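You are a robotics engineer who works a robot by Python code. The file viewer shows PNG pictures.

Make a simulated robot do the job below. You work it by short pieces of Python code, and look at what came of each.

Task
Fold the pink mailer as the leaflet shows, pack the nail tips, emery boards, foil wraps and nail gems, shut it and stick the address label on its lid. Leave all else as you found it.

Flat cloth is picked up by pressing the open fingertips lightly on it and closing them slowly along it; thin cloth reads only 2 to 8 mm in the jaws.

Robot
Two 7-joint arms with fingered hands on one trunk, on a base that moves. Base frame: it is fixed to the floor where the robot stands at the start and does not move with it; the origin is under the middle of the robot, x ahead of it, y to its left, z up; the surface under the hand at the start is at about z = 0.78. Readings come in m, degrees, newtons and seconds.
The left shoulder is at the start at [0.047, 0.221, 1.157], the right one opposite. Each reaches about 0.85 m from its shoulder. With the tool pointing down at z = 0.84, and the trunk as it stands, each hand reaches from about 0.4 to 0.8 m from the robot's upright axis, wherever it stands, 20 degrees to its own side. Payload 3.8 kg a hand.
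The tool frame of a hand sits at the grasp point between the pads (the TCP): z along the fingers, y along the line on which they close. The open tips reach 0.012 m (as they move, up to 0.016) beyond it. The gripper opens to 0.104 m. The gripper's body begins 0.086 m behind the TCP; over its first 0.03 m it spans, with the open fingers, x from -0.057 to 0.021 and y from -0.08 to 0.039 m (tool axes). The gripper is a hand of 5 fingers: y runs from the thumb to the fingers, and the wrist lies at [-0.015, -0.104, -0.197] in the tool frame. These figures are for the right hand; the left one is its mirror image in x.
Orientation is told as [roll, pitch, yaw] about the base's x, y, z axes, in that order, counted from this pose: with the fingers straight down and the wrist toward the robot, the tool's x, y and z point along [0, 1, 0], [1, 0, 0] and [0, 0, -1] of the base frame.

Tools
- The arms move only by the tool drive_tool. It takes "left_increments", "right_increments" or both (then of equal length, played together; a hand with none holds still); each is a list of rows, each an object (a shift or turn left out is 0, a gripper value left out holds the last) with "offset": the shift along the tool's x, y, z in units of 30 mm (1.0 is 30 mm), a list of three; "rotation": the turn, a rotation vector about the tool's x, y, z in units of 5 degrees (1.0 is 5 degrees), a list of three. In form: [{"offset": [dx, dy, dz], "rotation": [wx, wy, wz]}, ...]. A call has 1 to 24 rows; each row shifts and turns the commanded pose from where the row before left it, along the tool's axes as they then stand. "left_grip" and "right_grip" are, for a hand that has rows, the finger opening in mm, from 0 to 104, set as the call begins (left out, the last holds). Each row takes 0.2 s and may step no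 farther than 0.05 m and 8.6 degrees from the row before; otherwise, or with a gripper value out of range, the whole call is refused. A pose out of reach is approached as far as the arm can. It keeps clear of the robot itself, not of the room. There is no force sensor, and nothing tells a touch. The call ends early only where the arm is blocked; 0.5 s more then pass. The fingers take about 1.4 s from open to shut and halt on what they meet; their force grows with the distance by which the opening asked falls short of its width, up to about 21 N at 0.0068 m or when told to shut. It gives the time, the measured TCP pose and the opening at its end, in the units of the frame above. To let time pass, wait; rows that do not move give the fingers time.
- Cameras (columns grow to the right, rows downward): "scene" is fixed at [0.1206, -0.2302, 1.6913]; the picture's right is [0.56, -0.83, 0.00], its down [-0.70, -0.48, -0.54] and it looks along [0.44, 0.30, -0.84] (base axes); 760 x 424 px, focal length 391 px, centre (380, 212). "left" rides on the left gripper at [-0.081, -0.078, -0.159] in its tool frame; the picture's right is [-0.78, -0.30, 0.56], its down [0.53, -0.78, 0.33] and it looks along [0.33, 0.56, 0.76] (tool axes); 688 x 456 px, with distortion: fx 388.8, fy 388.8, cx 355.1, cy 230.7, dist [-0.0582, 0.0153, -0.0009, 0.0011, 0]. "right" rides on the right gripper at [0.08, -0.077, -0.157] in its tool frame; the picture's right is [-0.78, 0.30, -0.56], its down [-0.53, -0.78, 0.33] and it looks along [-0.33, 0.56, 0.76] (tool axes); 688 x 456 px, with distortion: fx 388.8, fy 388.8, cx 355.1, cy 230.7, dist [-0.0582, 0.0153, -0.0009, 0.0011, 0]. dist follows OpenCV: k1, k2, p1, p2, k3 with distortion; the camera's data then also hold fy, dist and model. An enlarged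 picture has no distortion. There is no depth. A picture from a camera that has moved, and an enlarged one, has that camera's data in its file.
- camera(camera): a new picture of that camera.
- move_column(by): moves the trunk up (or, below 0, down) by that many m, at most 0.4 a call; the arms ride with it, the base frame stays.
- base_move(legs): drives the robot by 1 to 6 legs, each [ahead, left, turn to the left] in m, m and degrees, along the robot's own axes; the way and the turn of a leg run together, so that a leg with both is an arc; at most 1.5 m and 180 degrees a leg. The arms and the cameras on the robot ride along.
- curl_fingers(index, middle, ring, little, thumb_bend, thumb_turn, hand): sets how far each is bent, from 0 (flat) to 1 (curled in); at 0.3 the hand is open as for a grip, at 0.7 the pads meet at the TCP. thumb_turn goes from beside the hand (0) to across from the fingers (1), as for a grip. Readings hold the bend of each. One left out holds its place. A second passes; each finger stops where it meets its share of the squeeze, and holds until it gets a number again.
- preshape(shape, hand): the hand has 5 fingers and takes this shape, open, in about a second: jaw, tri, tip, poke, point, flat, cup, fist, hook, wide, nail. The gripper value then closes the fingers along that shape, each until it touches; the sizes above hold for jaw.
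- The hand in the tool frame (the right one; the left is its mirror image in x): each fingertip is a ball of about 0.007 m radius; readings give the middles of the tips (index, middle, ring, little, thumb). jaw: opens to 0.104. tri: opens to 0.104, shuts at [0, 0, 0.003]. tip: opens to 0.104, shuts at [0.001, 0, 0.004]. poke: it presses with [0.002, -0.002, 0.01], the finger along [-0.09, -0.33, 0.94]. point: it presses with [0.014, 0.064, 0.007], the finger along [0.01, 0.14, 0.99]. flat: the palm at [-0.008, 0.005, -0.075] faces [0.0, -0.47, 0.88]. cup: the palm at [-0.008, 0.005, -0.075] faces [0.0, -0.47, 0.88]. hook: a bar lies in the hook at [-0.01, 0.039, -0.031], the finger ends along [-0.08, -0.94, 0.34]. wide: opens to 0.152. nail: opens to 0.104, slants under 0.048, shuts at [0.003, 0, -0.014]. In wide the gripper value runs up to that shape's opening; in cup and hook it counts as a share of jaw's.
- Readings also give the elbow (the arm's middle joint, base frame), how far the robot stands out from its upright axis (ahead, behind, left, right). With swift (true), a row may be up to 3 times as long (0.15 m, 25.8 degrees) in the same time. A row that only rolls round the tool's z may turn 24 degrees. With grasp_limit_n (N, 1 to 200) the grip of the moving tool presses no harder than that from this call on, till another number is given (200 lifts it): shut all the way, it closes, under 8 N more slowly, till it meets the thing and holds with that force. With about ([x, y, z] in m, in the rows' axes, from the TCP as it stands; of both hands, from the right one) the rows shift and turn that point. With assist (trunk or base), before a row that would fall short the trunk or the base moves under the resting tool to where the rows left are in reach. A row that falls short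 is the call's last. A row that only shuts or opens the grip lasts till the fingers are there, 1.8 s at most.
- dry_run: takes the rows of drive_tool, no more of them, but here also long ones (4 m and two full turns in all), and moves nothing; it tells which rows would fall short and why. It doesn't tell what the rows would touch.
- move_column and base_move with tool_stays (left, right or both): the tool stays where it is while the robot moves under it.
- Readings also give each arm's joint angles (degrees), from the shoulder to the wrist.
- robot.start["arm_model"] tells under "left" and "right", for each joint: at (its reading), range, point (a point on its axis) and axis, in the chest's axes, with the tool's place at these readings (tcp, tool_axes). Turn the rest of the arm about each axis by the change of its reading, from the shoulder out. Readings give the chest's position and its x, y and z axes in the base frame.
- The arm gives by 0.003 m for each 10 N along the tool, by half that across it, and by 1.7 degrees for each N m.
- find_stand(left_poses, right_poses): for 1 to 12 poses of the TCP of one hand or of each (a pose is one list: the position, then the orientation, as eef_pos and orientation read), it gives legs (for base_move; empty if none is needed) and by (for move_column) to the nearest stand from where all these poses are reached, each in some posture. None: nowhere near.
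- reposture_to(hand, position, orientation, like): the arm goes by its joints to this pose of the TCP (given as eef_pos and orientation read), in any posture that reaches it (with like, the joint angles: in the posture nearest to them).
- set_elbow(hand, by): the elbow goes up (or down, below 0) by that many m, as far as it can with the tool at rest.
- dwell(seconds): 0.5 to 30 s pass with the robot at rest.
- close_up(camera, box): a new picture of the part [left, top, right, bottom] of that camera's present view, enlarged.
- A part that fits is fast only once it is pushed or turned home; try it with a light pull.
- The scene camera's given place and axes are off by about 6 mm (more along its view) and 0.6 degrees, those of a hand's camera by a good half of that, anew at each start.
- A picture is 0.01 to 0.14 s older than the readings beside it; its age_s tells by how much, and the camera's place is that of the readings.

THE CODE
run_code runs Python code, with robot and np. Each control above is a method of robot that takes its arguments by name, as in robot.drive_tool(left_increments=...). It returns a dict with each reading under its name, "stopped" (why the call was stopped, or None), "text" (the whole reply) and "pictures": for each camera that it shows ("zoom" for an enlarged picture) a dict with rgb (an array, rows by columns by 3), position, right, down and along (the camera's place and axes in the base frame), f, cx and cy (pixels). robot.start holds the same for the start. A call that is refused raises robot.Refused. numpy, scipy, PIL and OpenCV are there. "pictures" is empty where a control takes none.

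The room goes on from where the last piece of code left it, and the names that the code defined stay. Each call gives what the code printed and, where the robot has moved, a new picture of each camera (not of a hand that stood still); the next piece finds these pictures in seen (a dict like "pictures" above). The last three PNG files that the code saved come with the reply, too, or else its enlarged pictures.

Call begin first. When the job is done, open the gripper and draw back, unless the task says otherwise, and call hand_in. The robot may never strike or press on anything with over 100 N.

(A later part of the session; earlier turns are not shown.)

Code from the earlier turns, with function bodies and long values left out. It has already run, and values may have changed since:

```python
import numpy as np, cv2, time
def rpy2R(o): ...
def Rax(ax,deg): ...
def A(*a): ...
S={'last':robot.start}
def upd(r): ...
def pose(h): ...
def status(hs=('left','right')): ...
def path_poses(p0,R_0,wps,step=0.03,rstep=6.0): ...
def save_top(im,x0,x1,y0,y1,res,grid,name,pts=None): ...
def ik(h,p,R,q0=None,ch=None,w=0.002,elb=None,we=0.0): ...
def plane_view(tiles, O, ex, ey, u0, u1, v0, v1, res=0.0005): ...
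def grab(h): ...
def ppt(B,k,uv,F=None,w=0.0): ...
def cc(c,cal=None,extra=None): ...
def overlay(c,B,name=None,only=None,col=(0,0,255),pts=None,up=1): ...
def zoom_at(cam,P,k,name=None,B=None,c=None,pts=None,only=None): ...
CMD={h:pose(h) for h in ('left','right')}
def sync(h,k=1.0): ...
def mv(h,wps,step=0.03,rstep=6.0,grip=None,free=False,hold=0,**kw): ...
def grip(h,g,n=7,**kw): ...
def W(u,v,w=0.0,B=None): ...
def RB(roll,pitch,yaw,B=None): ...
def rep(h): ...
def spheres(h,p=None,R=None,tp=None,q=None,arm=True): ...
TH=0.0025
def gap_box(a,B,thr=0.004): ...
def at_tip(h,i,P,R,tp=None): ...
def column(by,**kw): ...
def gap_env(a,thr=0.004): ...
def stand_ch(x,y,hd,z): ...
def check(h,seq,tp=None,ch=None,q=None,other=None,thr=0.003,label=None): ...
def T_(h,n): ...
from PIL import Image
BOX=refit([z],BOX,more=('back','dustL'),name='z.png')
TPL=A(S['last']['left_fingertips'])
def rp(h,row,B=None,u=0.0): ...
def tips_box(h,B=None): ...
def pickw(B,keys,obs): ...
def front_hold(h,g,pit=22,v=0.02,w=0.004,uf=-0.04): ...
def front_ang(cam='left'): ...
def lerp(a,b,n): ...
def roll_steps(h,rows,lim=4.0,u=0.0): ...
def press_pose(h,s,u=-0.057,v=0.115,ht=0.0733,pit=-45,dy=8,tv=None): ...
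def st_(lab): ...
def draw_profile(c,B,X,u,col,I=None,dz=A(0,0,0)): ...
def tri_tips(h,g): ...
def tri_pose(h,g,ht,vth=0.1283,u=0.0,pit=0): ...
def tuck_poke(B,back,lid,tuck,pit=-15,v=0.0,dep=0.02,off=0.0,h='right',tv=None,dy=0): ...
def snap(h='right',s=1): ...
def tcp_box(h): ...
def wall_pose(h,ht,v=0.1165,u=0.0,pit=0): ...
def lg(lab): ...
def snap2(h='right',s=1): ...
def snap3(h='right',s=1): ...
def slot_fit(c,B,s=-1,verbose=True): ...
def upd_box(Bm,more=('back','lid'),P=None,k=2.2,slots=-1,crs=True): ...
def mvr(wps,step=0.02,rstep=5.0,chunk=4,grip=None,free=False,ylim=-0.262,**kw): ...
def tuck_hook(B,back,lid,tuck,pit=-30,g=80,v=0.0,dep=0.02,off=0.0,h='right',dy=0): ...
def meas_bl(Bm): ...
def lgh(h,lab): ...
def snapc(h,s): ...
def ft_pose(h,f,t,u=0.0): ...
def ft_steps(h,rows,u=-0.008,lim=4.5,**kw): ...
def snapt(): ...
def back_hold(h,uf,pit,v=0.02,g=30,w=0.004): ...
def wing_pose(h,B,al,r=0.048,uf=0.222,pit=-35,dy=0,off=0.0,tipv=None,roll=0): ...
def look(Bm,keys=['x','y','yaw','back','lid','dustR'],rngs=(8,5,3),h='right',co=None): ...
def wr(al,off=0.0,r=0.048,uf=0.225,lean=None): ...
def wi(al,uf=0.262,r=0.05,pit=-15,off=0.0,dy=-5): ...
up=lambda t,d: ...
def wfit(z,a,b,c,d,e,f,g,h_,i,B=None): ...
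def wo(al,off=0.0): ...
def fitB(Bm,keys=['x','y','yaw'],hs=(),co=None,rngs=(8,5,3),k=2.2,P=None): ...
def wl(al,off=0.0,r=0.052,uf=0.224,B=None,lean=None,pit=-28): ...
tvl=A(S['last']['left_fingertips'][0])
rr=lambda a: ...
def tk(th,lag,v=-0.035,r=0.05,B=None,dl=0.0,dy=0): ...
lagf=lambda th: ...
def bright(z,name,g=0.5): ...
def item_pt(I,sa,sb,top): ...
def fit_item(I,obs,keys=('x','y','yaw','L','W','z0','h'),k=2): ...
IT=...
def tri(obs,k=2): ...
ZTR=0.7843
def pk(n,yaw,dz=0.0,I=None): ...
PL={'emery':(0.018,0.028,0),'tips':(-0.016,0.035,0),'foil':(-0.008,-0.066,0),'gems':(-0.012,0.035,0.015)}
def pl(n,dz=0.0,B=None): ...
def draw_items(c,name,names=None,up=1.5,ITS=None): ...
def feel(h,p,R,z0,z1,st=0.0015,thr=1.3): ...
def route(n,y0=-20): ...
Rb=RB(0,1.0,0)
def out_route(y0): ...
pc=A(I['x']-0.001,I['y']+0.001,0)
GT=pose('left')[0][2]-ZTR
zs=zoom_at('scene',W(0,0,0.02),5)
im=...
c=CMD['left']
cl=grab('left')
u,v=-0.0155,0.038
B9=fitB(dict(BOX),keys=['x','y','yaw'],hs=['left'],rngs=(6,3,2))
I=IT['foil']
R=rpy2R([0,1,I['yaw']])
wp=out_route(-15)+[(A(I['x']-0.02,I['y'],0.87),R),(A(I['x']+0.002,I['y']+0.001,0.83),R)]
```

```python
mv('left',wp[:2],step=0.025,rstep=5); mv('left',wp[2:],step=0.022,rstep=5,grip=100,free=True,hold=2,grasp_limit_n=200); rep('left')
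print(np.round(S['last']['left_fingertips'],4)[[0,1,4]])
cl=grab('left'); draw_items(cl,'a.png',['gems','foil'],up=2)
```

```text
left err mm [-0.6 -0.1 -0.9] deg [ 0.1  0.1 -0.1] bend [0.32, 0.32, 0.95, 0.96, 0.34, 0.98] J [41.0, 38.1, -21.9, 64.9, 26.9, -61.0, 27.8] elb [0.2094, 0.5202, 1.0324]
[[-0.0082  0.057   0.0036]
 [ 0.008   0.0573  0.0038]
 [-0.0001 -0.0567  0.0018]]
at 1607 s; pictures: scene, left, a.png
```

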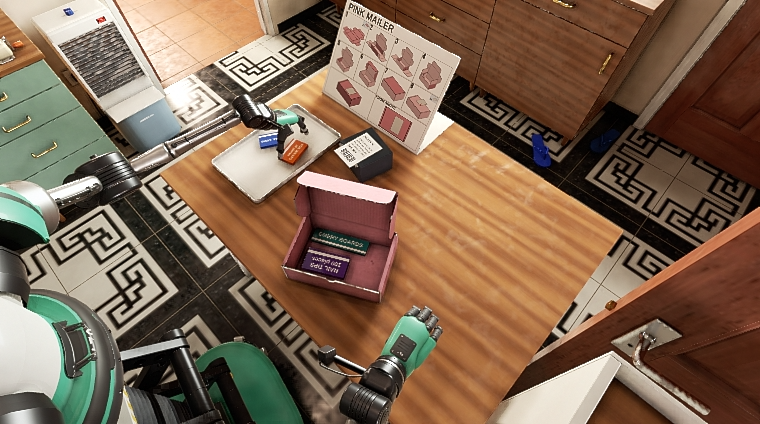

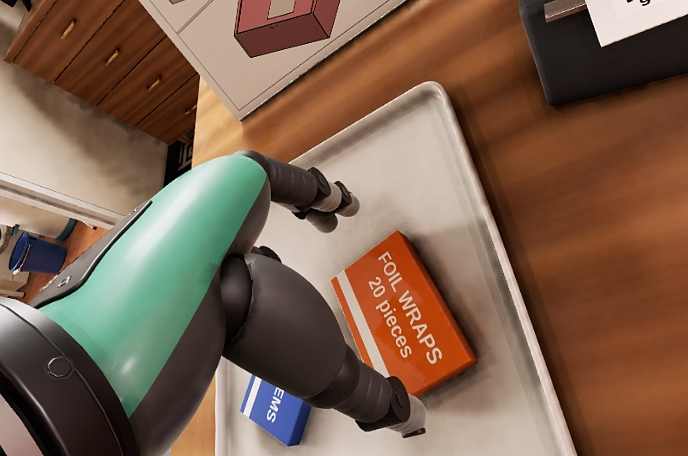

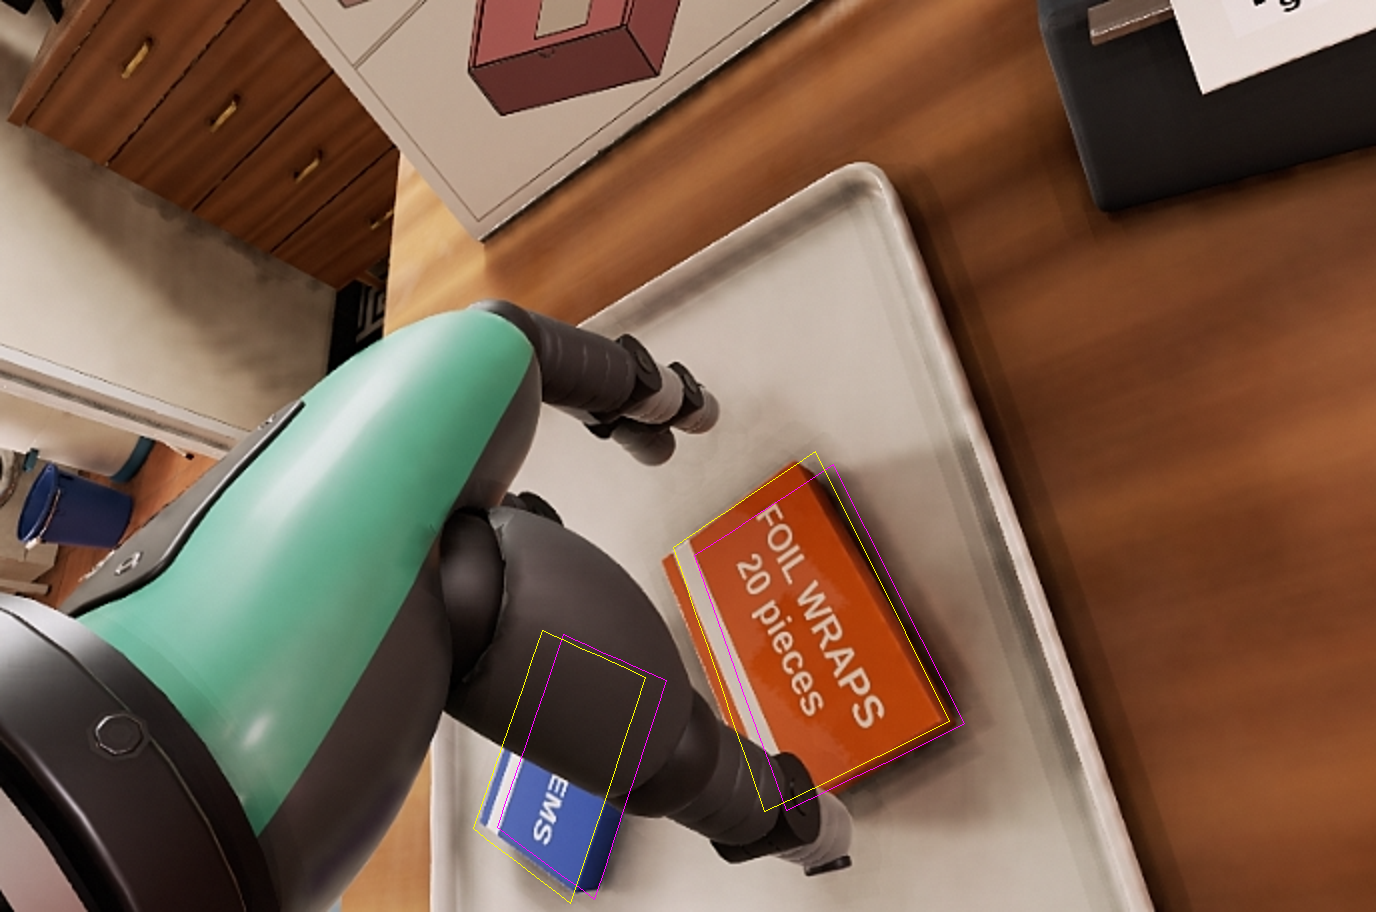

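```python
I=fit_item(IT['foil'],[(cl,(1,-1,1),(798,460)),(cl,(1,1,1),(663,560)),(cl,(-1,-1,1),(942,722)),(cl,(-1,-1,0),(957,724))],keys=('x','y','yaw')); IT['foil']=I
R=rpy2R([0,0.5,I['yaw']]); pc=A(I['x'],I['y'],0)
mv('left',(A(pc[0],pc[1],0.812),R),step=0.01,free=True)
feel('left',pc,R,0.803,0.7965,st=0.0021,thr=2.0)
grip('left',0,8,grasp_limit_n=10); print(S['last']['left_opening'],np.round(S['last']['left_fingertips'],4)[[0,1,4]]); rep('left')
GF=pose('left')[0][2]-ZTR
mv('left',up(CMD['left'],0.04),step=0.008); print(S['last']['left_opening'],GF)
PL['foil']=(-0.004,-0.068,0)
ps=path_poses(*CMD['left'],[(A(0.58,0.42,0.885),R)]+route('foil',-15)+[(W(-0.004,-0.068,0.013),Rb)],0.06,15)
check('left',[(i,p,BOX) for i,p in enumerate(ps)],tp=tri_tips('left',86),thr=0.012,other=spheres('right'))
```

```text
{'x': 0.6249, 'y': 0.4235, 'yaw': 6.5904} rms 0.39 max 0.9
0.803 [0.6254 0.4233 0.8037] [ 0.5 -0.2  0.7]
0.8009 [0.6256 0.4231 0.8015] [ 0.7 -0.4  0.6]
0.7988 [0.624  0.4238 0.7992] [-0.9  0.3  0.4]
0.7967 [0.6253 0.4232 0.7966] [ 0.4 -0.3 -0.1]
0.0826 [[-0.0094  0.0478  0.0045]
 [ 0.009   0.0475  0.0038]
 [ 0.0005 -0.047   0.0028]]
left err mm [ 0.4 -0.5 -0. ] deg [-0.1 -0.  -0.1] bend [0.39, 0.39, 1.0, 1.0, 0.38, 0.99] J [39.3, 36.2, -22.1, 61.7, 23.7, -56.9, 31.4] elb [0.2032, 0.5167, 1.0196]
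0.0826 0.012399999999999967
0 [ 36.  42. -19.  77.  26. -68.  34.]  elb [0.19 0.55 1.03] (0.486, 'cam', 'cam') [] []
1 [ 32.  45. -17.  86.  27. -73.  37.]  elb [0.18 0.56 1.03] (0.472, 'cam', 'cam') [] []
2 [ 24.  48. -14.  99.  30. -75.  38.]  elb [0.16 0.59 1.03] (0.429, 'cam', 'cam') [] []
3 [ 16.  51. -12. 110.  31. -76.  40.]  elb [0.14 0.6  1.03] (0.39, 'cam', 'cam') [] []
4 [  9.  53. -11. 120.  32. -76.  41.]  elb [0.12 0.62 1.03] (0.356, 'cam', 'cam') [] []
5 [  3.  55. -10. 129.  31. -77.  43.]  elb [0.1  0.63 1.03] (0.327, 'cam', 'cam') [] []
6 [  8.  50. -18. 132.  25. -83.  46.]  elb [0.11 0.61 1.01] (0.283, 'cam', 'cam') [] []
7 [ 13.  43. -26. 133.  18. -88.  48.]  elb [0.12 0.58 0.99] (0.241, 'cam', 'cam') [] []
8 [ 17.  37. -34. 133.  12. -94.  50.]  elb [0.12 0.54 0.97] (0.2, 'cam', 'cam') [] []
9 [ 20.  30. -41. 132.   5. -98.  52.]  elb [0.13 0.51 0.96] (0.16, 'cam', 'cam') [] []
10 [  27.   21.  -44.  121.    1. -101.   55.]  elb [0.15 0.45 0.95] (0.114, 'cam', 'cam') [] []
11 [  33.   12.  -46.  108.   -2. -101.   58.]  elb [0.16 0.4  0.96] (0.082, 'cam', 'cam') [] []
12 [  40.    4.  -47.   94.   -5. -100.   62.]  elb [0.17 0.35 0.98] (0.073, 'cam', 'cam') [] []
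13 [ 47.  -5. -46.  77.  -7. -96.  67.]  elb [0.18 0.3  1.01] (0.067, 'cam', 'palm') [] []
14 [ 51.  -9. -44.  65. -10. -98.  76.]  elb [0.19 0.28 1.02] (0.075, 'cam', 'index1') [] []
15 [ 49.  -9. -45.  60. -11. -92.  79.]  elb [0.18 0.28 1.02] (0.052, 'cam', 'index1') [] ['front:thumb2(in) 11']
16 [ 48. -10. -46.  54. -12. -86.  82.]  elb [0.17 0.28 1.01] (0.039, 'cam', 'index1') ['table:middle3 3'] ['base:middle3(in) 0', 'front:thumb2(in) 10']
at 1614 s; pictures: scene, left
```

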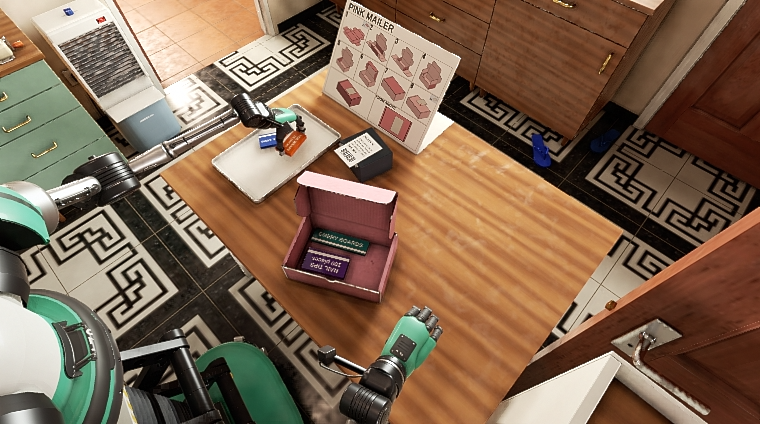

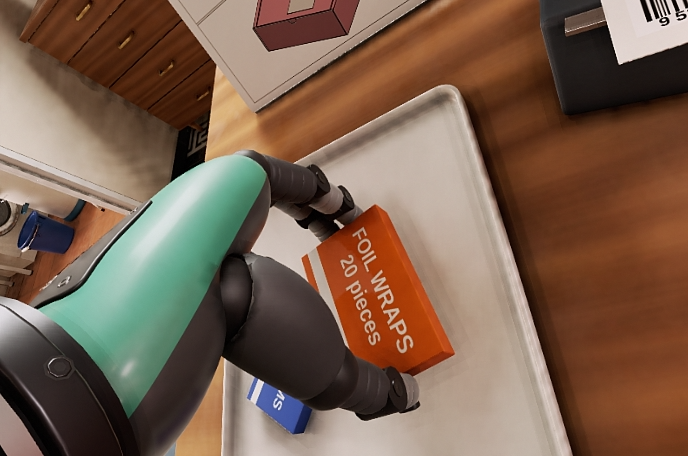

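```python
u,v=-0.009,-0.070; PL['foil']=(u,v,0); Rb=RB(0,0.5,0)
mv('left',[(A(0.58,0.42,0.885),R)]+route('foil',-15),step=0.022,rstep=4,free=True)
mv('left',(W(u,v,0.04),Rb),step=0.012,free=True); rep('left'); print(S['last']['left_opening'])
cl=grab('left'); overlay(cl,BOX,'a.png',up=1.5); zoom_at('scene',W(0,-0.03,0.02),5,'b.png');
```

```text
left err mm [-0.8 -0.2 -0.4] deg [ 0.  -0.1  0.1] bend [0.39, 0.4, 1.0, 1.0, 0.38, 0.98] J [58.3, -3.1, -65.2, 57.9, 9.2, -90.7, 91.6] elb [0.2104, 0.2941, 1.0461]
0.0825
at 1624 s; pictures: scene, left, a.png, b.png
```

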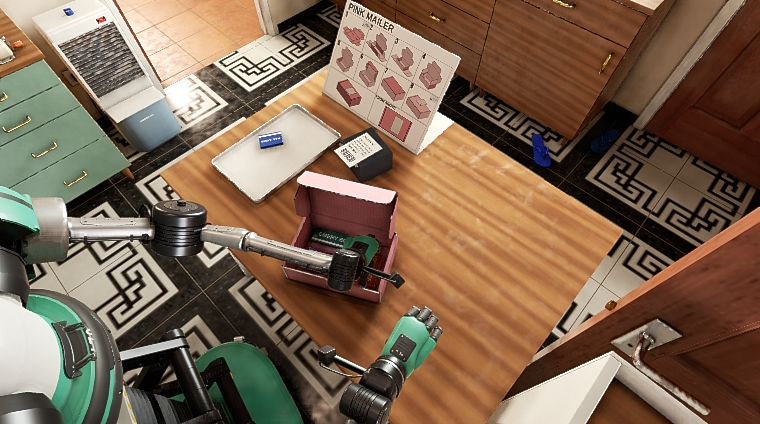

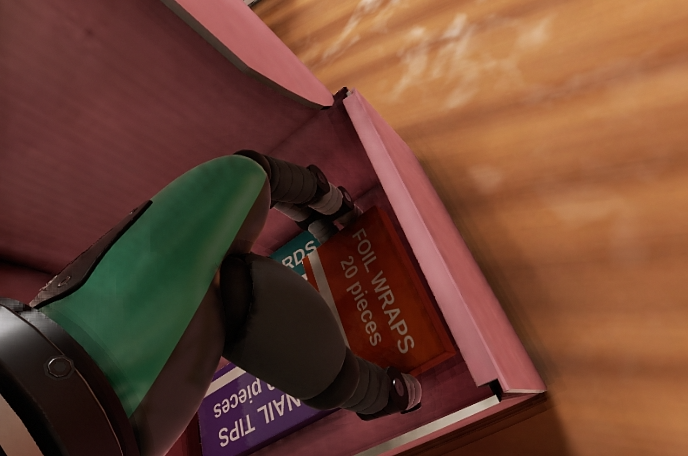

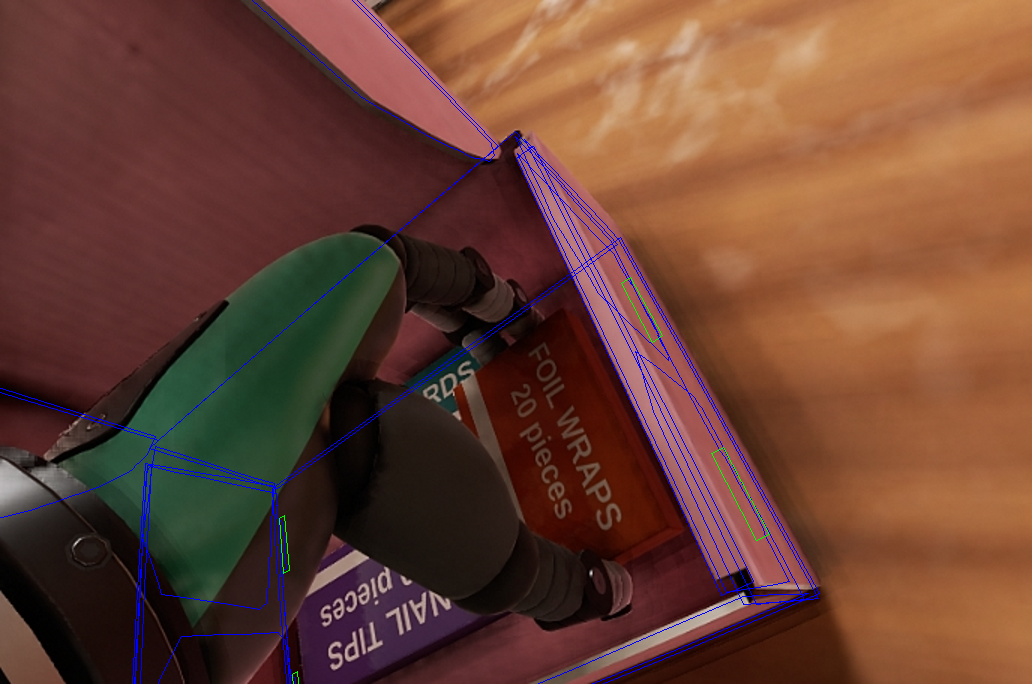

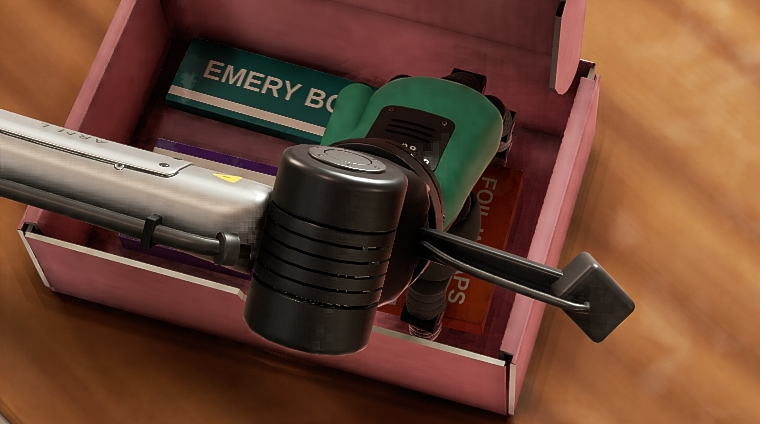

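```python
mv('left',(W(u,v,0.022),Rb),step=0.006)
feel('left',W(u,v),Rb,BOX['z']+GF+0.004,BOX['z']+GF-0.003,st=0.002,thr=1.5)
grip('left',89,4); print(S['last']['left_opening'])
mv('left',[(W(u+0.003,v,0.05),Rb),(W(-0.01,v+0.01,0.108),RB(0,1,-5)),(W(-0.035,0.02,0.11),RB(0,1,-15))],step=0.012,free=True)
B9=fitB(dict(BOX),keys=['x','y','yaw'],hs=['left'],rngs=(6,3,2))
for k_ in ('x','y','yaw'): BOX[k_]=B9[k_]
I=IT['gems']; R=rpy2R([0,0.5,I['yaw']])
wp=out_route(-25)+[(A(I['x']-0.03,I['y']-0.02,0.87),R),(A(I['x'],I['y'],0.828),R)]
check('left',[(i,p,BOX) for i,p in enumerate(path_poses(*CMD['left'],wp,0.07,20))]+[('dn',(A(I['x'],I['y'],0.795),R),None)],tp=tri_tips('left',88),thr=0.012)
```

```text
0.7999 [0.4313 0.0069 0.8012] [ 0.1 -0.4  1.3]
0.7979 [0.4319 0.0071 0.7987] [ 0.7 -0.2  0.8]
0.7959 [0.4331 0.0071 0.7963] [ 1.9 -0.2  0.4]
0.7939 [0.4319 0.008  0.796 ] [0.7 0.7 2.1]
0.0876
{'x': 0.4172, 'y': 0.0764, 'yaw': 18.7604} n 58 med 0.35
0 [ 63.  36. -78. 118.  28. -95.  88.]  elb [0.25 0.48 1.08]  [] []
1 [ 61.  49. -80. 132.  28. -89.  84.]  elb [0.24 0.54 1.09]  [] []
2 [ 61.  62. -78. 134.  31. -77.  76.]  elb [0.21 0.6  1.12]  [] []
3 [ 61.  74. -77. 132.  37. -64.  67.]  elb [0.18 0.64 1.15]  [] []
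4 [ 61.  83. -77. 128.  45. -52.  54.]  elb [0.15 0.67 1.18]  [] []
5 [ 62.  84. -76. 116.  58. -43.  36.]  elb [0.15 0.67 1.18]  [] []
6 [ 63.  82. -75. 102.  74. -38.  13.]  elb [0.16 0.66 1.17]  [] []
7 [ 62.  76. -72.  85.  92. -39. -13.]  elb [0.17 0.65 1.16]  [] []
8 [ 62.  67. -67.  62. 104. -47. -37.]  elb [0.2  0.62 1.14]  [] []
9 [ 63.  54. -63.  37. 109. -50. -54.]  elb [0.24 0.56 1.11]  ['TRAY:middle3 4'] []
dn [ 62.  47. -62.  26. 111. -50. -62.]  elb [0.24 0.54 1.1 ]  ['table:middle3 2', 'TRAY:thumb2 -9']
at 1633 s; pictures: scene, left, a.png, b.png
```

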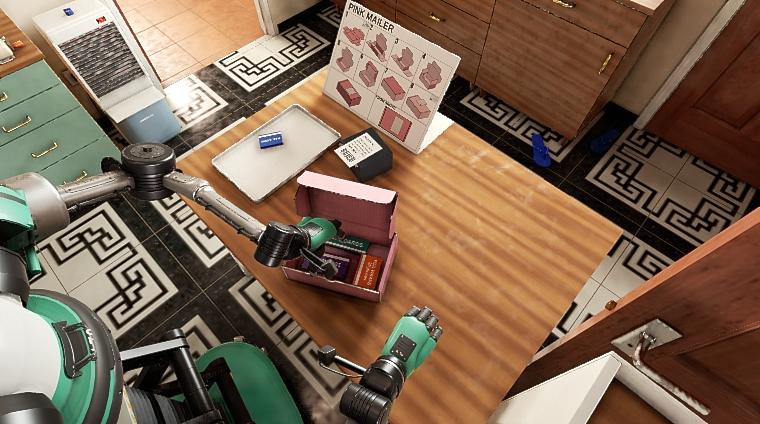

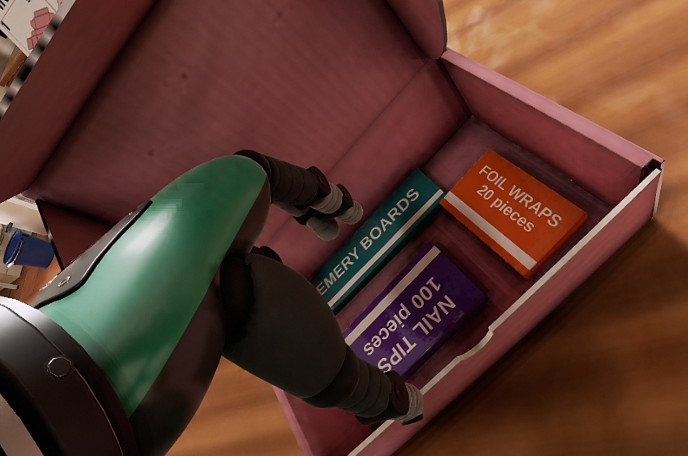

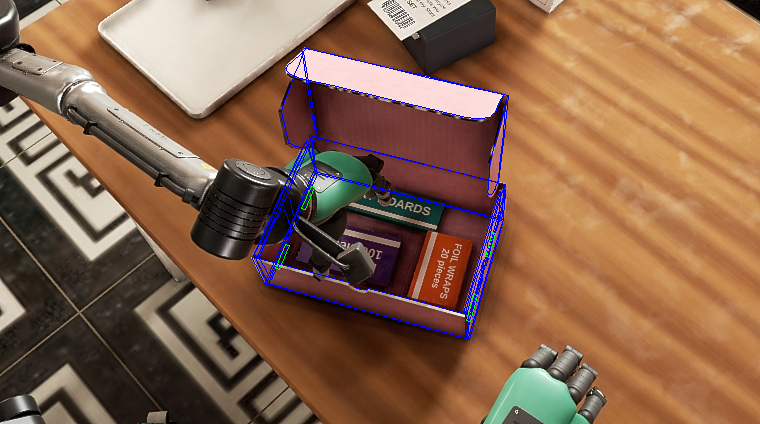

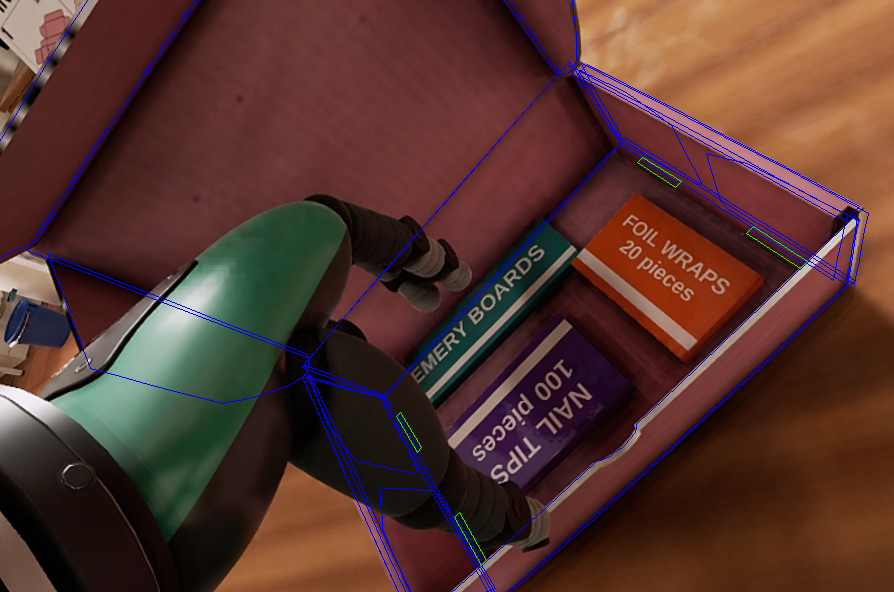

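```python
mv('left',wp[:2],step=0.025,rstep=5,free=True)
upd(robot.set_elbow(hand='left',by=-0.15)); sync('left')
column(-0.04,tool_stays='both')
mv('left',wp[2:],step=0.022,rstep=5,grip=88,free=True,hold=2,grasp_limit_n=200); rep('left')
cl=grab('left'); draw_items(cl,'a.png',['gems'],up=2)
```

```text
[-0.1031, 0.2184, 1.1696] None []
left err mm [-0.6  1.  -0.8] deg [-0.   0.1  0.1] bend [0.35, 0.36, 0.95, 0.96, 0.36, 0.98] J [46.5, 47.9, -11.6, 50.0, 69.3, -66.7, -46.6] elb [0.2216, 0.5641, 1.0282]
at 1643 s; pictures: scene, left, a.png
```

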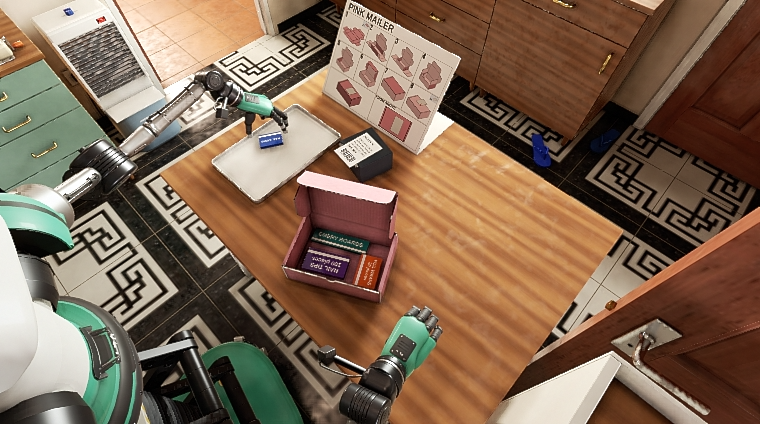

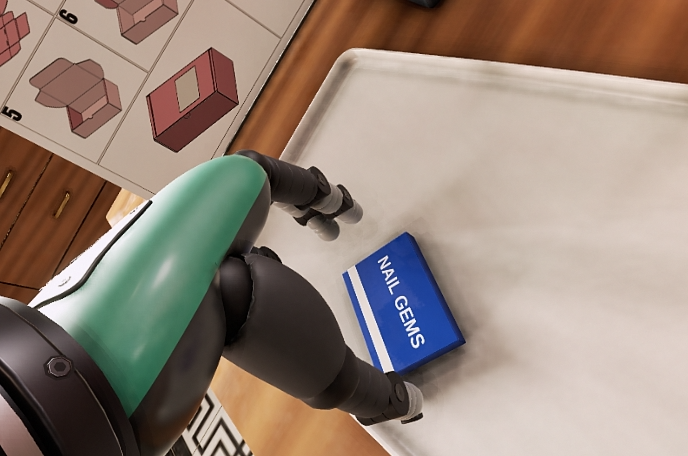

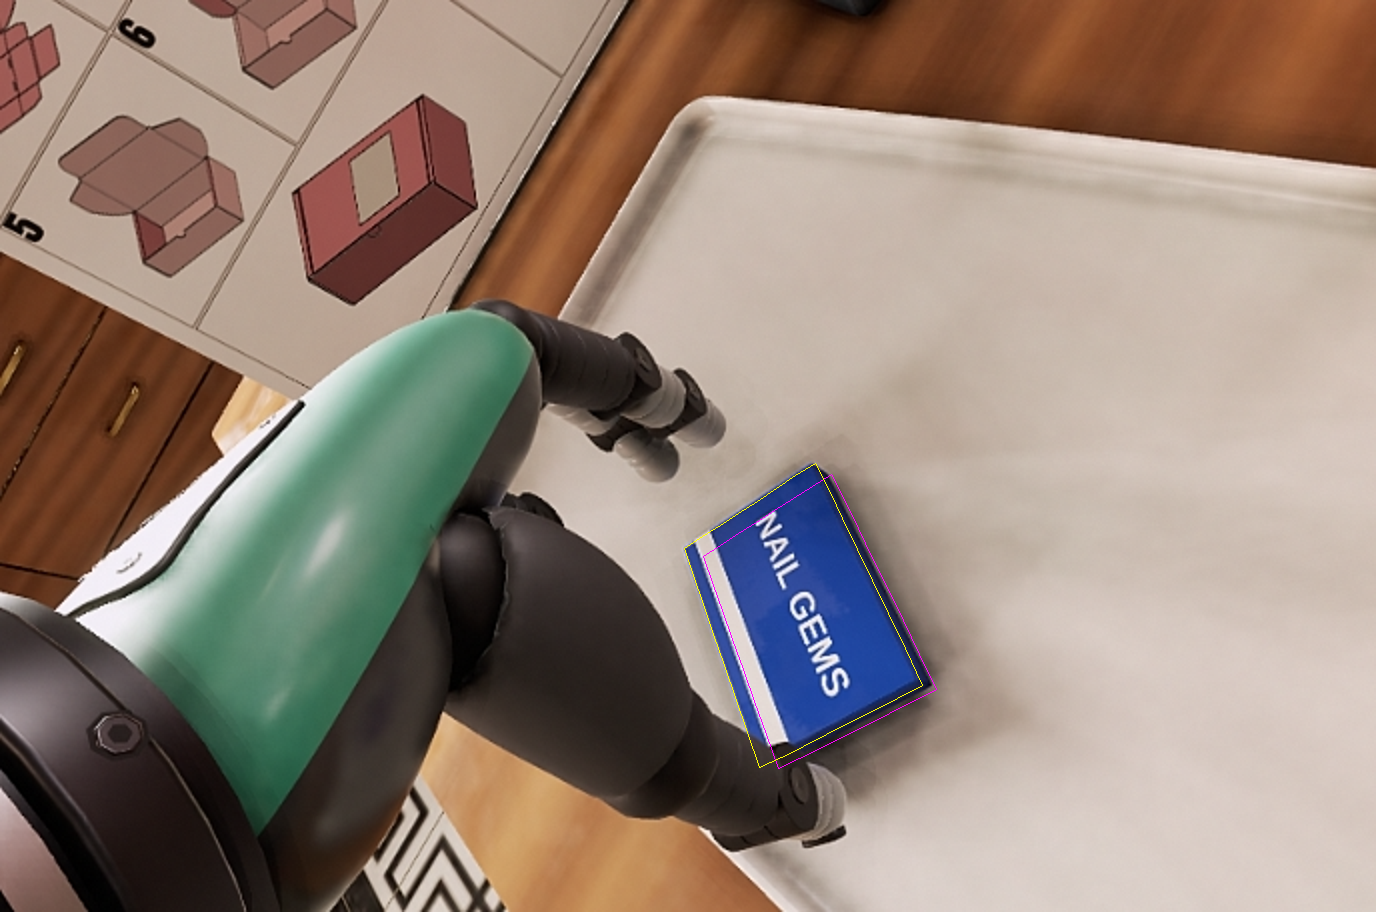

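```python
pc=A(I['x']+0.001,I['y']-0.001,0)
mv('left',(A(pc[0],pc[1],0.81),R),step=0.01,free=True,grip=84,hold=2)
feel('left',pc,R,0.802,0.7945,st=0.0019,thr=1.5)
grip('left',0,8,grasp_limit_n=10); print(S['last']['left_opening'],np.round(S['last']['left_fingertips'],4)[[0,1,4]]); rep('left')
GG=pose('left')[0][2]-ZTR
mv('left',up(CMD['left'],0.04),step=0.008); print(S['last']['left_opening'],GG)
assert S['last']['left_opening']>0.06
mv('left',(A(0.55,0.46,0.885),R),step=0.022,free=True)
column(0.04,tool_stays='both')
u,v=-0.013,0.038; PL['gems']=(u,v,0.015)
mv('left',route('gems',-30),step=0.022,rstep=4,free=True)
mv('left',(W(u,v,0.05),Rb),step=0.012,free=True); rep('left'); print(S['last']['left_opening'])
```

```text
0.802 [0.6198 0.5139 0.8012] [-1.8  0.9 -0.8]
0.8001 [0.6207 0.5138 0.7993] [-0.9  0.8 -0.8]
0.7982 [0.621  0.5132 0.7977] [-0.6  0.2 -0.5]
0.7963 [0.622  0.5124 0.7961] [ 0.4 -0.6 -0.2]
0.0645 [[-0.0085  0.0378  0.0046]
 [ 0.0094  0.038   0.0038]
 [-0.0005 -0.0418  0.0028]]
left err mm [ 0.4 -0.6 -0.5] deg [-0.1 -0.1  0.1] bend [0.46, 0.46, 1.0, 1.0, 0.45, 0.99] J [46.5, 45.4, -11.8, 45.5, 69.1, -63.5, -50.0] elb [0.2256, 0.5516, 1.0197]
0.064 0.011499999999999955
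[-0.1118, 0.2225, 1.2083] None []
left err mm [ 0.5  1.1 -0.6] deg [-0.2  0.1  0.1] bend [0.46, 0.46, 1.0, 1.0, 0.44, 0.99] J [30.8, 5.3, -41.0, 92.9, -15.0, -100.7, 73.1] elb [0.1427, 0.3736, 0.9525]
0.0663
at 1662 s; pictures: scene, left
```

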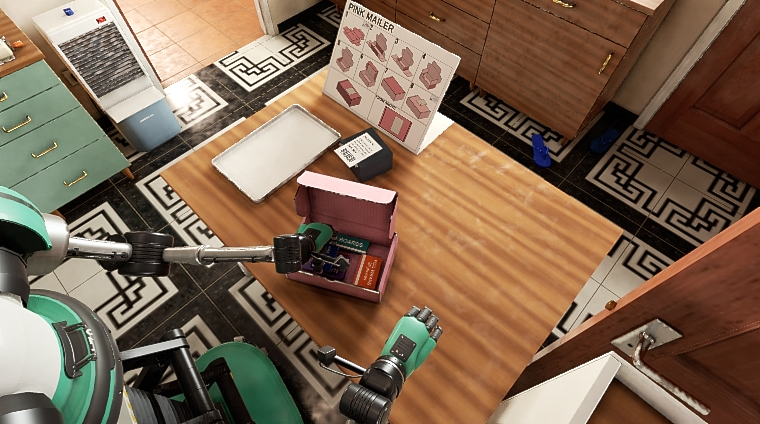

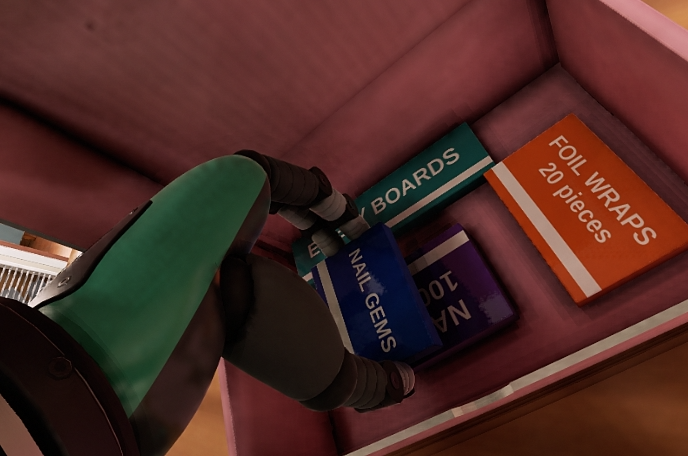

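```python
u=-0.011
mv('left',(W(u,v,0.037),Rb),step=0.006)
feel('left',W(u,v),Rb,BOX['z']+0.015+GG+0.004,BOX['z']+0.015+GG-0.003,st=0.002,thr=1.5)
grip('left',76,4); print(S['last']['left_opening'])
mv('left',[(W(u+0.002,v,0.06),Rb),(W(-0.02,v,0.108),RB(0,1,-12))],step=0.012,free=True,grasp_limit_n=200)
cl=grab('left'); Image.fromarray(cl['rgb']).save('b.png')
mv('left',[(W(-0.085,0.13,0.112),RB(0,1,-35)),(W(-0.06,0.24,0.125),RB(0,-5,-60))],step=0.025,free=True)
zs=zoom_at('scene',W(0,0,0.08),3.2,'a.png')
```

```text
0.814 [0.3941 0.1087 0.8137] [-0.5 -0.1 -0.3]
0.812 [0.3941 0.109  0.8113] [-0.5  0.2 -0.7]
0.81 [0.393  0.1105 0.8106] [-1.6  1.7  0.6]
0.808 [0.3945 0.1096 0.8098] [-0.1  0.8  1.8]
0.0766
NOTE ['left hand out of reach, approached as far as the arm can: row 9 (row 9: joint 4 at its end (1 is at the shoulder); short by 0.02 m and 4.0 degrees)']
errs {'left': array([  4.8519, -41.1525,  -5.5   ])}
Traceback (most recent call last):
  File "code294", line 8, in <module>
    mv('left',[(W(-0.085,0.13,0.112),RB(0,1,-35)),(W(-0.06,0.24,0.125),RB(0,-5,-60))],step=0.025,free=True)
    ~~^^^^^^^^^^^^^^^^^^^^^^^^^^^^^^^^^^^^^^^^^^^^^^^^^^^^^^^^^^^^^^^^^^^^^^^^^^^^^^^^^^^^^^^^^^^^^^^^^^^^^
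  File "code27", line 29, in mv
    r=play({h:ps},{h:grip},**kw)
  File "code32", line 20, in play
    raise RuntimeError('stopped: '+str(r['stopped'])+str(ex))
RuntimeError: stopped: None['left hand out of reach, approached as far as the arm can: row 9 (row 9: joint 4 at its end (1 is at the shoulder); short by 0.02 m and 4.0 degrees)']
at 1671 s; pictures: scene, left, b.png
```

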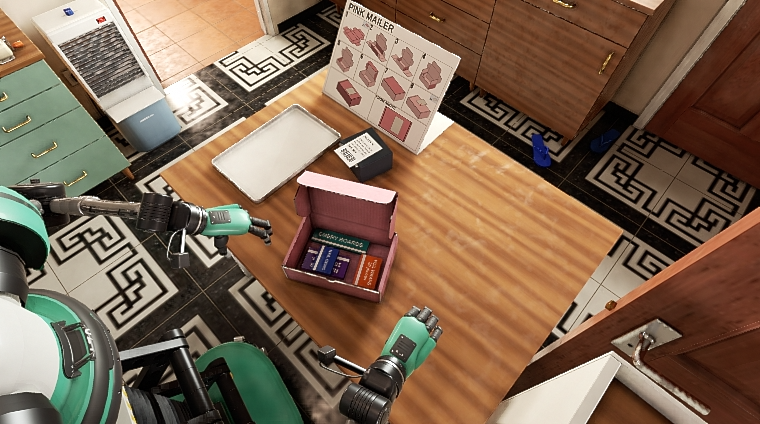

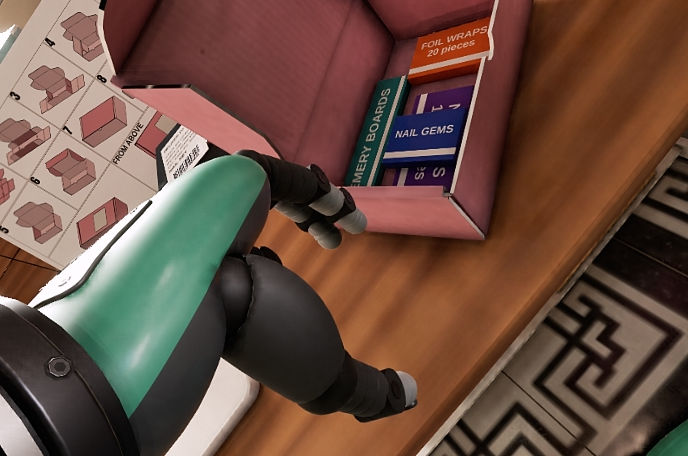

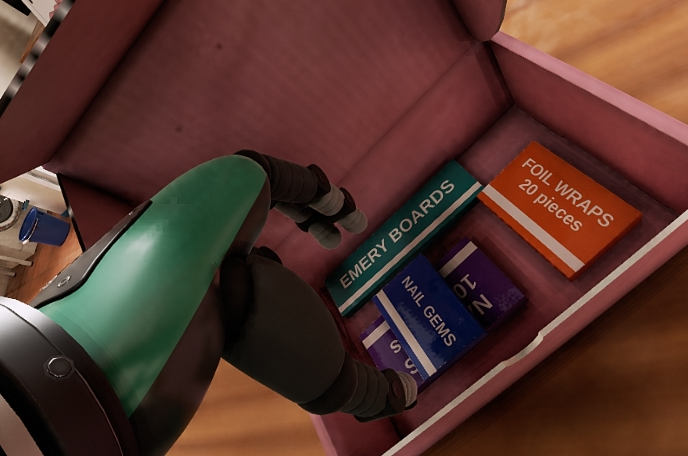

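```python
status()
def bl(lam,th,beta=82.5,B=None): return dict(B or BOX,back=beta,lid=lam-beta,tuck=th)
def thp(lam,th,r,v=0.02,pit=-10,off=0.0,beta=82.5,g=90,dy=0,tv=None):
    B2=bl(lam,th,beta); P=ppt(B2,'tuck',[(0.296+r,v)],w=-TH-0.0065-off)[0]
    return at_tip('right',4,P,RB(0,pit,dy),T_('right',g)[4] if tv is None else tv),B2
def sched(lam):
    th=float(np.interp(lam,[84,90,122,148,170],[69,74,76,97,97])); r=0.057-0.0065*np.radians(lam+th-153)
    return lam,th,r
def stop_pose(v=0.04,w=0.045,pit=-45,dy=-18,off=0.0,beta=82.5):
    B2=dict(BOX,back=beta); P=ppt(B2,'back',[(0.076+w,v)],w=-TH-0.007-off)[0]
    return at_tip('left',0,P,RB(0,pit,-90+dy),tvl)
for pit,dy in ((-45,-18),(-55,-12),(-35,-20)):
    check('left',[((pit,dy),stop_pose(pit=pit,dy=dy),BOX)],tp=T_('left','point'),thr=0.012,q=A(30,45,-15,70,110,-75,-80))
oth=spheres('left',*stop_pose(),tp=T_('left','point'),arm=False)
check('right',[(sched(l),)+thp(*sched(l)) for l in (84,100,120,135,148,155,160)],tp=T_('right',90),thr=0.012,other=oth,q=A(70,5,-45,60,45,-70,5))
```

```text
left [0.2881, 0.2432, 0.903] [-0.1, -2.7, -32.0] open 0.0766 tri J [1.3, 49.0, -21.9, 143.7, 20.6, -78.2, 39.2] elb [0.0849, 0.6138, 1.0051]
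right [0.34, -0.1681, 0.9011] [0.2, -25.0, -0.2] open 0.0399 jaw J [14.8, 48.4, -21.9, 110.7, 34.0, -36.5, 17.1] elb [-0.1641, -0.2164, 1.0126]
t 1671.5 stopped None base [-0.1086, 0.2199, -19.9] chest [-0.1138, 0.2227, 1.2112]
(-45, -18) [  53.   17.  -22.   11.  118.  -80. -120.] UNREACH 0.003 1.0 elb [0.24 0.41 1.04]  ['TRAY:wrist -10'] ['back:index3(out) -1', 'lid:index2(out) 3', 'bearL:thumb2(in) 8', 'sideL:thumb2(in) 12']
(-55, -12) [  48.   15.  -12.   11.  121.  -80. -126.] UNREACH 0.006 1.8 elb [0.22 0.41 1.02]  ['table:wrist -16', 'TRAY:wrist -38'] ['base:thumb1(in) 8', 'back:thumb2(out) -4', 'lid:index2(out) 4', 'bearL:thumb1(out) 1', 'sideL:thumb1(out) 2', 'innerL:thumb2(out) 9']
(-35, -20) [  47.   21.  -21.   31.  107.  -75. -105.]  elb [0.22 0.44 1.02]  [] ['back:index3(out) -1', 'lid:index2(out) 1', 'bearL:thumb2(in) 8']
(84, 69.0, np.float64(0.057)) [ 69.  -0. -49.  70.  39. -69.  12.]  elb [ 0.11 -0.07  1.1 ] (0.172, 'thumb3', 'index1') [] ['tuck:thumb3(out) -1']
(100, 74.625, np.float64(0.05454672157016547)) [ 62.   8. -49.  86.  37. -72.  16.]  elb [ 0.08 -0.1   1.07] (0.16, 'index3', 'index1') [] ['tuck:thumb3(out) -1']
(120, 75.875, np.float64(0.052135985540848306)) [ 54.  16. -50.  98.  35. -72.  19.]  elb [ 0.04 -0.13  1.03] (0.13, 'index3', 'index1') [] ['tuck:thumb3(out) -1']
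(135, 86.5, np.float64(0.04922892150549525)) [ 48.  20. -51. 102.  33. -67.  19.]  elb [ 0.02 -0.14  1.01] (0.102, 'index3', 'index1') [] ['tuck:thumb3(out) -1']
(148, 97.0, np.float64(0.04656293107307391)) [ 44.  21. -52. 101.  30. -63.  19.]  elb [ 0.   -0.14  1.  ] (0.076, 'index3', 'index2') [] ['tuck:thumb3(out) -1']
(155, 97.0, np.float64(0.04576880626341649)) [ 42.  21. -53. 100.  29. -60.  19.]  elb [-0.01 -0.14  1.  ] (0.067, 'index3', 'index2') [] ['lid:middle3(out) 3', 'tuck:thumb3(out) -1']
(160, 97.0, np.float64(0.045201574256518336)) [ 41.  21. -54.  99.  28. -59.  19.]  elb [-0.01 -0.14  0.99] (0.061, 'index3', 'index2') [] ['front:thumb3(in) 1', 'lid:middle3(out) -4', 'tuck:thumb3(out) -1']
at 1671 s; pictures: none, as the robot has not moved
```

```python
def stop_pose(v=0.06,w=0.038,pit=-28,dy=-8,roll=0,off=0.0,beta=82.5):
    B2=dict(BOX,back=beta); P=ppt(B2,'back',[(0.076+w,v)],w=-TH-0.007-off)[0]
    return at_tip('left',0,P,RB(roll,pit,-90+dy),tvl)
for pit,dy,roll in ((-28,-8,0),(-28,-8,10),(-28,-8,-10),(-20,0,-15),(-25,0,-20)):
    check('left',[((pit,dy,roll),stop_pose(pit=pit,dy=dy,roll=roll),BOX)],tp=T_('left','point'),thr=0.015,q=A(30,45,-15,70,110,-75,-80),ch=stand_ch(-0.1086,0.22,-20,1.18))
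```

```text
(-28, -8, 0) [ 26.  36. -19.  75. 101. -55. -76.]  elb [0.16 0.53 0.96]  [] ['back:thumb2(out) -10', 'lid:index2(out) -1', 'bearL:thumb2(in) -10', 'dustL:index1(in) 6', 'sideL:thumb2(in) -5', 'innerL:thumb2(in) 1']
(-28, -8, 10) [ 19.  37. -17.  85.  95. -45. -76.]  elb [0.14 0.55 0.95]  [] ['back:thumb3(in) -8', 'lid:index1(out) -8', 'bearL:thumb2(in) -10', 'dustL:index1(out) -6', 'sideL:thumb2(out) -9', 'spineL:index1(out) 15', 'innerL:thumb2(in) -4']
(-28, -8, -10) [ 34.  33. -21.  63. 105. -66. -77.]  elb [0.19 0.51 0.97]  [] ['back:thumb2(out) -6', 'lid:index2(out) 5', 'bearL:thumb2(out) -5', 'sideL:thumb2(in) 0', 'innerL:thumb2(in) 6']
(-20, 0, -15) [ 33.  37. -24.  72.  98. -62. -58.]  elb [0.19 0.53 0.97]  [] ['back:thumb2(in) -10', 'lid:index2(out) 6', 'bearL:thumb2(in) -10', 'dustL:thumb3(in) 14', 'sideL:thumb2(in) -4', 'spineL:thumb2(in) 11', 'innerL:thumb2(in) 0']
(-25, 0, -20) [ 35.  34. -22.  63. 105. -67. -66.]  elb [0.19 0.51 0.97]  [] ['back:thumb2(out) -9', 'lid:index2(out) 9', 'bearL:thumb2(in) -8', 'sideL:thumb2(in) -2', 'innerL:thumb2(in) 3']
at 1671 s; pictures: none, as the robot has not moved
```

```python
import re
tpl=A(TPL); tpl[0]=tvl
def mingap(a,B,skip=()):
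    sel=[i for i,n in enumerate(a[0]) if n not in skip]
    g=gap_box(([a[0][i] for i in sel],a[1][sel],a[2][sel]),B,0.03)
    return min([(float(s.split()[-1]),s) for s in g]) if g else (30,'')
ch=stand_ch(-0.1086,0.22,-20,1.18); res=[]
for v in (0.075,0.09,0.105):
  for w in (0.04,0.055):
    for pit in (-25,-35,-45):
      for dy in (-10,-20,-30):
        for roll in (0,-12):
            tg=stop_pose(v,w,pit,dy,roll); a=spheres('left',*tg,tp=tpl,arm=False)
            g=mingap(a,BOX,('index3',))
            if g[0]<5: continue
            q,e_,er,pts=ik('left',*tg,A(30,45,-15,70,110,-75,-80),ch)
            if e_<0.001 and q[3]>40: res.append((g[0],v,w,pit,dy,roll,q.round(0).tolist(),gap_env(a),g[1]))
for r in sorted(res,key=lambda r:(r[1],-r[0])): print(r)
```

```text
at 1671 s; pictures: none, as the robot has not moved
```

```python
for v,w,pit,dy,roll in ((0.105,0.04,-35,-20,0),(0.105,0.04,-35,-20,-12),(0.09,0.04,-35,-25,-12),(0.09,0.03,-35,-25,0),(0.105,0.04,-45,-10,-12),(0.105,0.04,-25,-10,-20)):
    tg=stop_pose(v,w,pit,dy,roll)
    check('left',[((v,w,pit,dy,roll),tg,BOX)],tp=tpl,thr=0.012,q=A(30,45,-15,70,110,-75,-80),ch=ch)
```

```text
(0.105, 0.04, -35, -20, 0) [ 33.  34. -16.  56. 111. -75. -96.]  elb [0.19 0.51 0.97]  ['TRAY:wrist 14'] ['back:index3(out) 0', 'lid:index2(out) 7', 'bearL:index2(in) 3', 'dustL:index2(out) 8', 'sideL:index2(in) 10']
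(0.105, 0.04, -35, -20, -12) [ 49.  27. -21.  31. 108. -90. -98.]  elb [0.24 0.46 1.  ]  ['TRAY:palm 7'] ['back:index3(out) 0', 'lid:index2(out) 10', 'bearL:index3(in) 6', 'dustL:index2(out) 11', 'sideL:index3(in) 12']
(0.09, 0.04, -35, -25, -12) [  61.   22.  -29.   11.  108.  -93. -107.] UNREACH 0.006 1.8 elb [0.27 0.42 1.04]  ['TRAY:wrist 7'] ['back:index3(out) -0', 'lid:index2(out) 10']
(0.09, 0.03, -35, -25, 0) [  43.   29.  -20.   42.  109.  -82. -102.]  elb [0.22 0.48 0.98]  ['TRAY:wrist 4'] ['back:index3(out) 0', 'lid:index1(out) 9', 'bearL:index1(in) 10', 'dustL:index1(out) 10']
(0.105, 0.04, -45, -10, -12) [ 36.  28. -13.  42. 117. -82. -99.]  elb [0.2  0.48 0.96]  ['TRAY:wrist -25'] ['back:index3(out) 0', 'lid:index2(out) 12', 'bearL:index3(in) 5', 'sideL:index3(in) 11']
(0.105, 0.04, -25, -10, -20) [ 41.  34. -23.  51. 107. -81. -76.]  elb [0.21 0.5  0.99]  [] ['back:index3(out) 0', 'lid:index2(out) 10', 'bearL:index3(in) 6', 'dustL:index2(out) 12', 'sideL:index3(in) 12']
at 1671 s; pictures: none, as the robot has not moved
```

```python
column(-0.03,tool_stays='both')
SP=lambda off=0.0,v=0.099,w=0.04: stop_pose(v,w,-25,-12,-18,off)
s1=SP(0.02); s0=(s1[0]+Rax('z',BOX['yaw'])@A(0.0,0.08,0.05),s1[1])
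wl_=[(W(0.0,0.25,0.125),RB(0,-12,-70)),(W(0.08,0.27,0.12),RB(-8,-20,-90)),s0,s1]
check('left',[(i,p,BOX) for i,p in enumerate(path_poses(*CMD['left'],wl_,0.04,15))],tp=tpl,thr=0.012)
t0=thp(*sched(84),v=0.035,off=0.012)[0]
wr_=[(A(0.33,-0.10,0.98),rpy2R([0,-20,10])),(W(-0.03,0.0,0.29),RB(0,-15,0)),up(t0,0.04)]
check('right',[(i,p,BOX) for i,p in enumerate(path_poses(*CMD['right'],wr_+[t0],0.05,15))],tp=T_('right',90),thr=0.012)
```

```text
[-0.1131, 0.2227, 1.207] None ['left hand out of reach, approached as far as the arm can: row 1']
0 [ -8.  57.  -9. 143.  30. -65.  32.]  elb [0.07 0.65 1.04]  [] []
1 [-20.  60.   5. 141.  42. -53.  19.]  elb [0.05 0.67 1.06]  [] []
2 [-29.  59.  16. 136.  57. -45.   1.]  elb [0.04 0.68 1.07]  [] []
3 [-25.  59.  17. 126.  79. -46. -23.]  elb [0.04 0.67 1.06]  [] []
4 [-15.  56.  14. 115.  95. -54. -41.]  elb [0.06 0.66 1.05]  [] []
5 [ -4.  54.   9. 102. 104. -64. -55.]  elb [0.08 0.64 1.03]  [] []
6 [ 10.  49.   0.  88. 106. -73. -62.]  elb [0.12 0.61 1.02]  [] []
7 [ 23.  44.  -7.  72. 105. -82. -70.]  elb [0.16 0.57 1.01]  [] []
8 [ 38.  37. -13.  50. 103. -91. -80.]  elb [0.2  0.53 1.02]  [] []
9 [ 42.  33. -15.  43. 100. -89. -82.]  elb [0.21 0.5  1.02]  [] []
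10 [ 47.  29. -18.  34.  98. -88. -87.]  elb [0.23 0.48 1.03]  [] []
11 [ 59.  22. -20.  11.  95. -87. -97.]  elb [0.26 0.43 1.07]  [] []
0 [ 18.  50. -23. 115.  38. -42.  16.]  elb [-0.16 -0.23  1.02]  [] []
1 [ 23.  51. -24. 118.  43. -48.  15.]  elb [-0.15 -0.23  1.03]  [] []
2 [ 27.  50. -25. 121.  47. -54.  14.]  elb [-0.13 -0.24  1.03]  [] []
3 [ 34.  45. -29. 121.  45. -61.  15.]  elb [-0.1  -0.23  1.03]  [] []
4 [ 40.  39. -33. 120.  43. -66.  17.]  elb [-0.06 -0.21  1.03]  [] []
5 [ 46.  34. -36. 118.  42. -71.  18.]  elb [-0.03 -0.2   1.03]  [] []
6 [ 52.  28. -39. 115.  42. -75.  19.]  elb [ 0.01 -0.18  1.04]  [] []
7 [ 57.  22. -42. 111.  42. -79.  20.]  elb [ 0.04 -0.16  1.05]  [] []
8 [ 63.  14. -45.  99.  40. -78.  19.]  elb [ 0.07 -0.13  1.07]  [] []
9 [ 69.   6. -47.  85.  40. -77.  17.]  elb [ 0.1 -0.1  1.1]  [] []
10 [ 76.  -3. -47.  68.  40. -73.  14.]  elb [ 0.13 -0.06  1.13]  [] []
11 [ 72.  -2. -49.  70.  38. -70.  14.]  elb [ 0.12 -0.06  1.11]  [] ['tuck:thumb3(out) 8']
at 1672 s; pictures: scene
```

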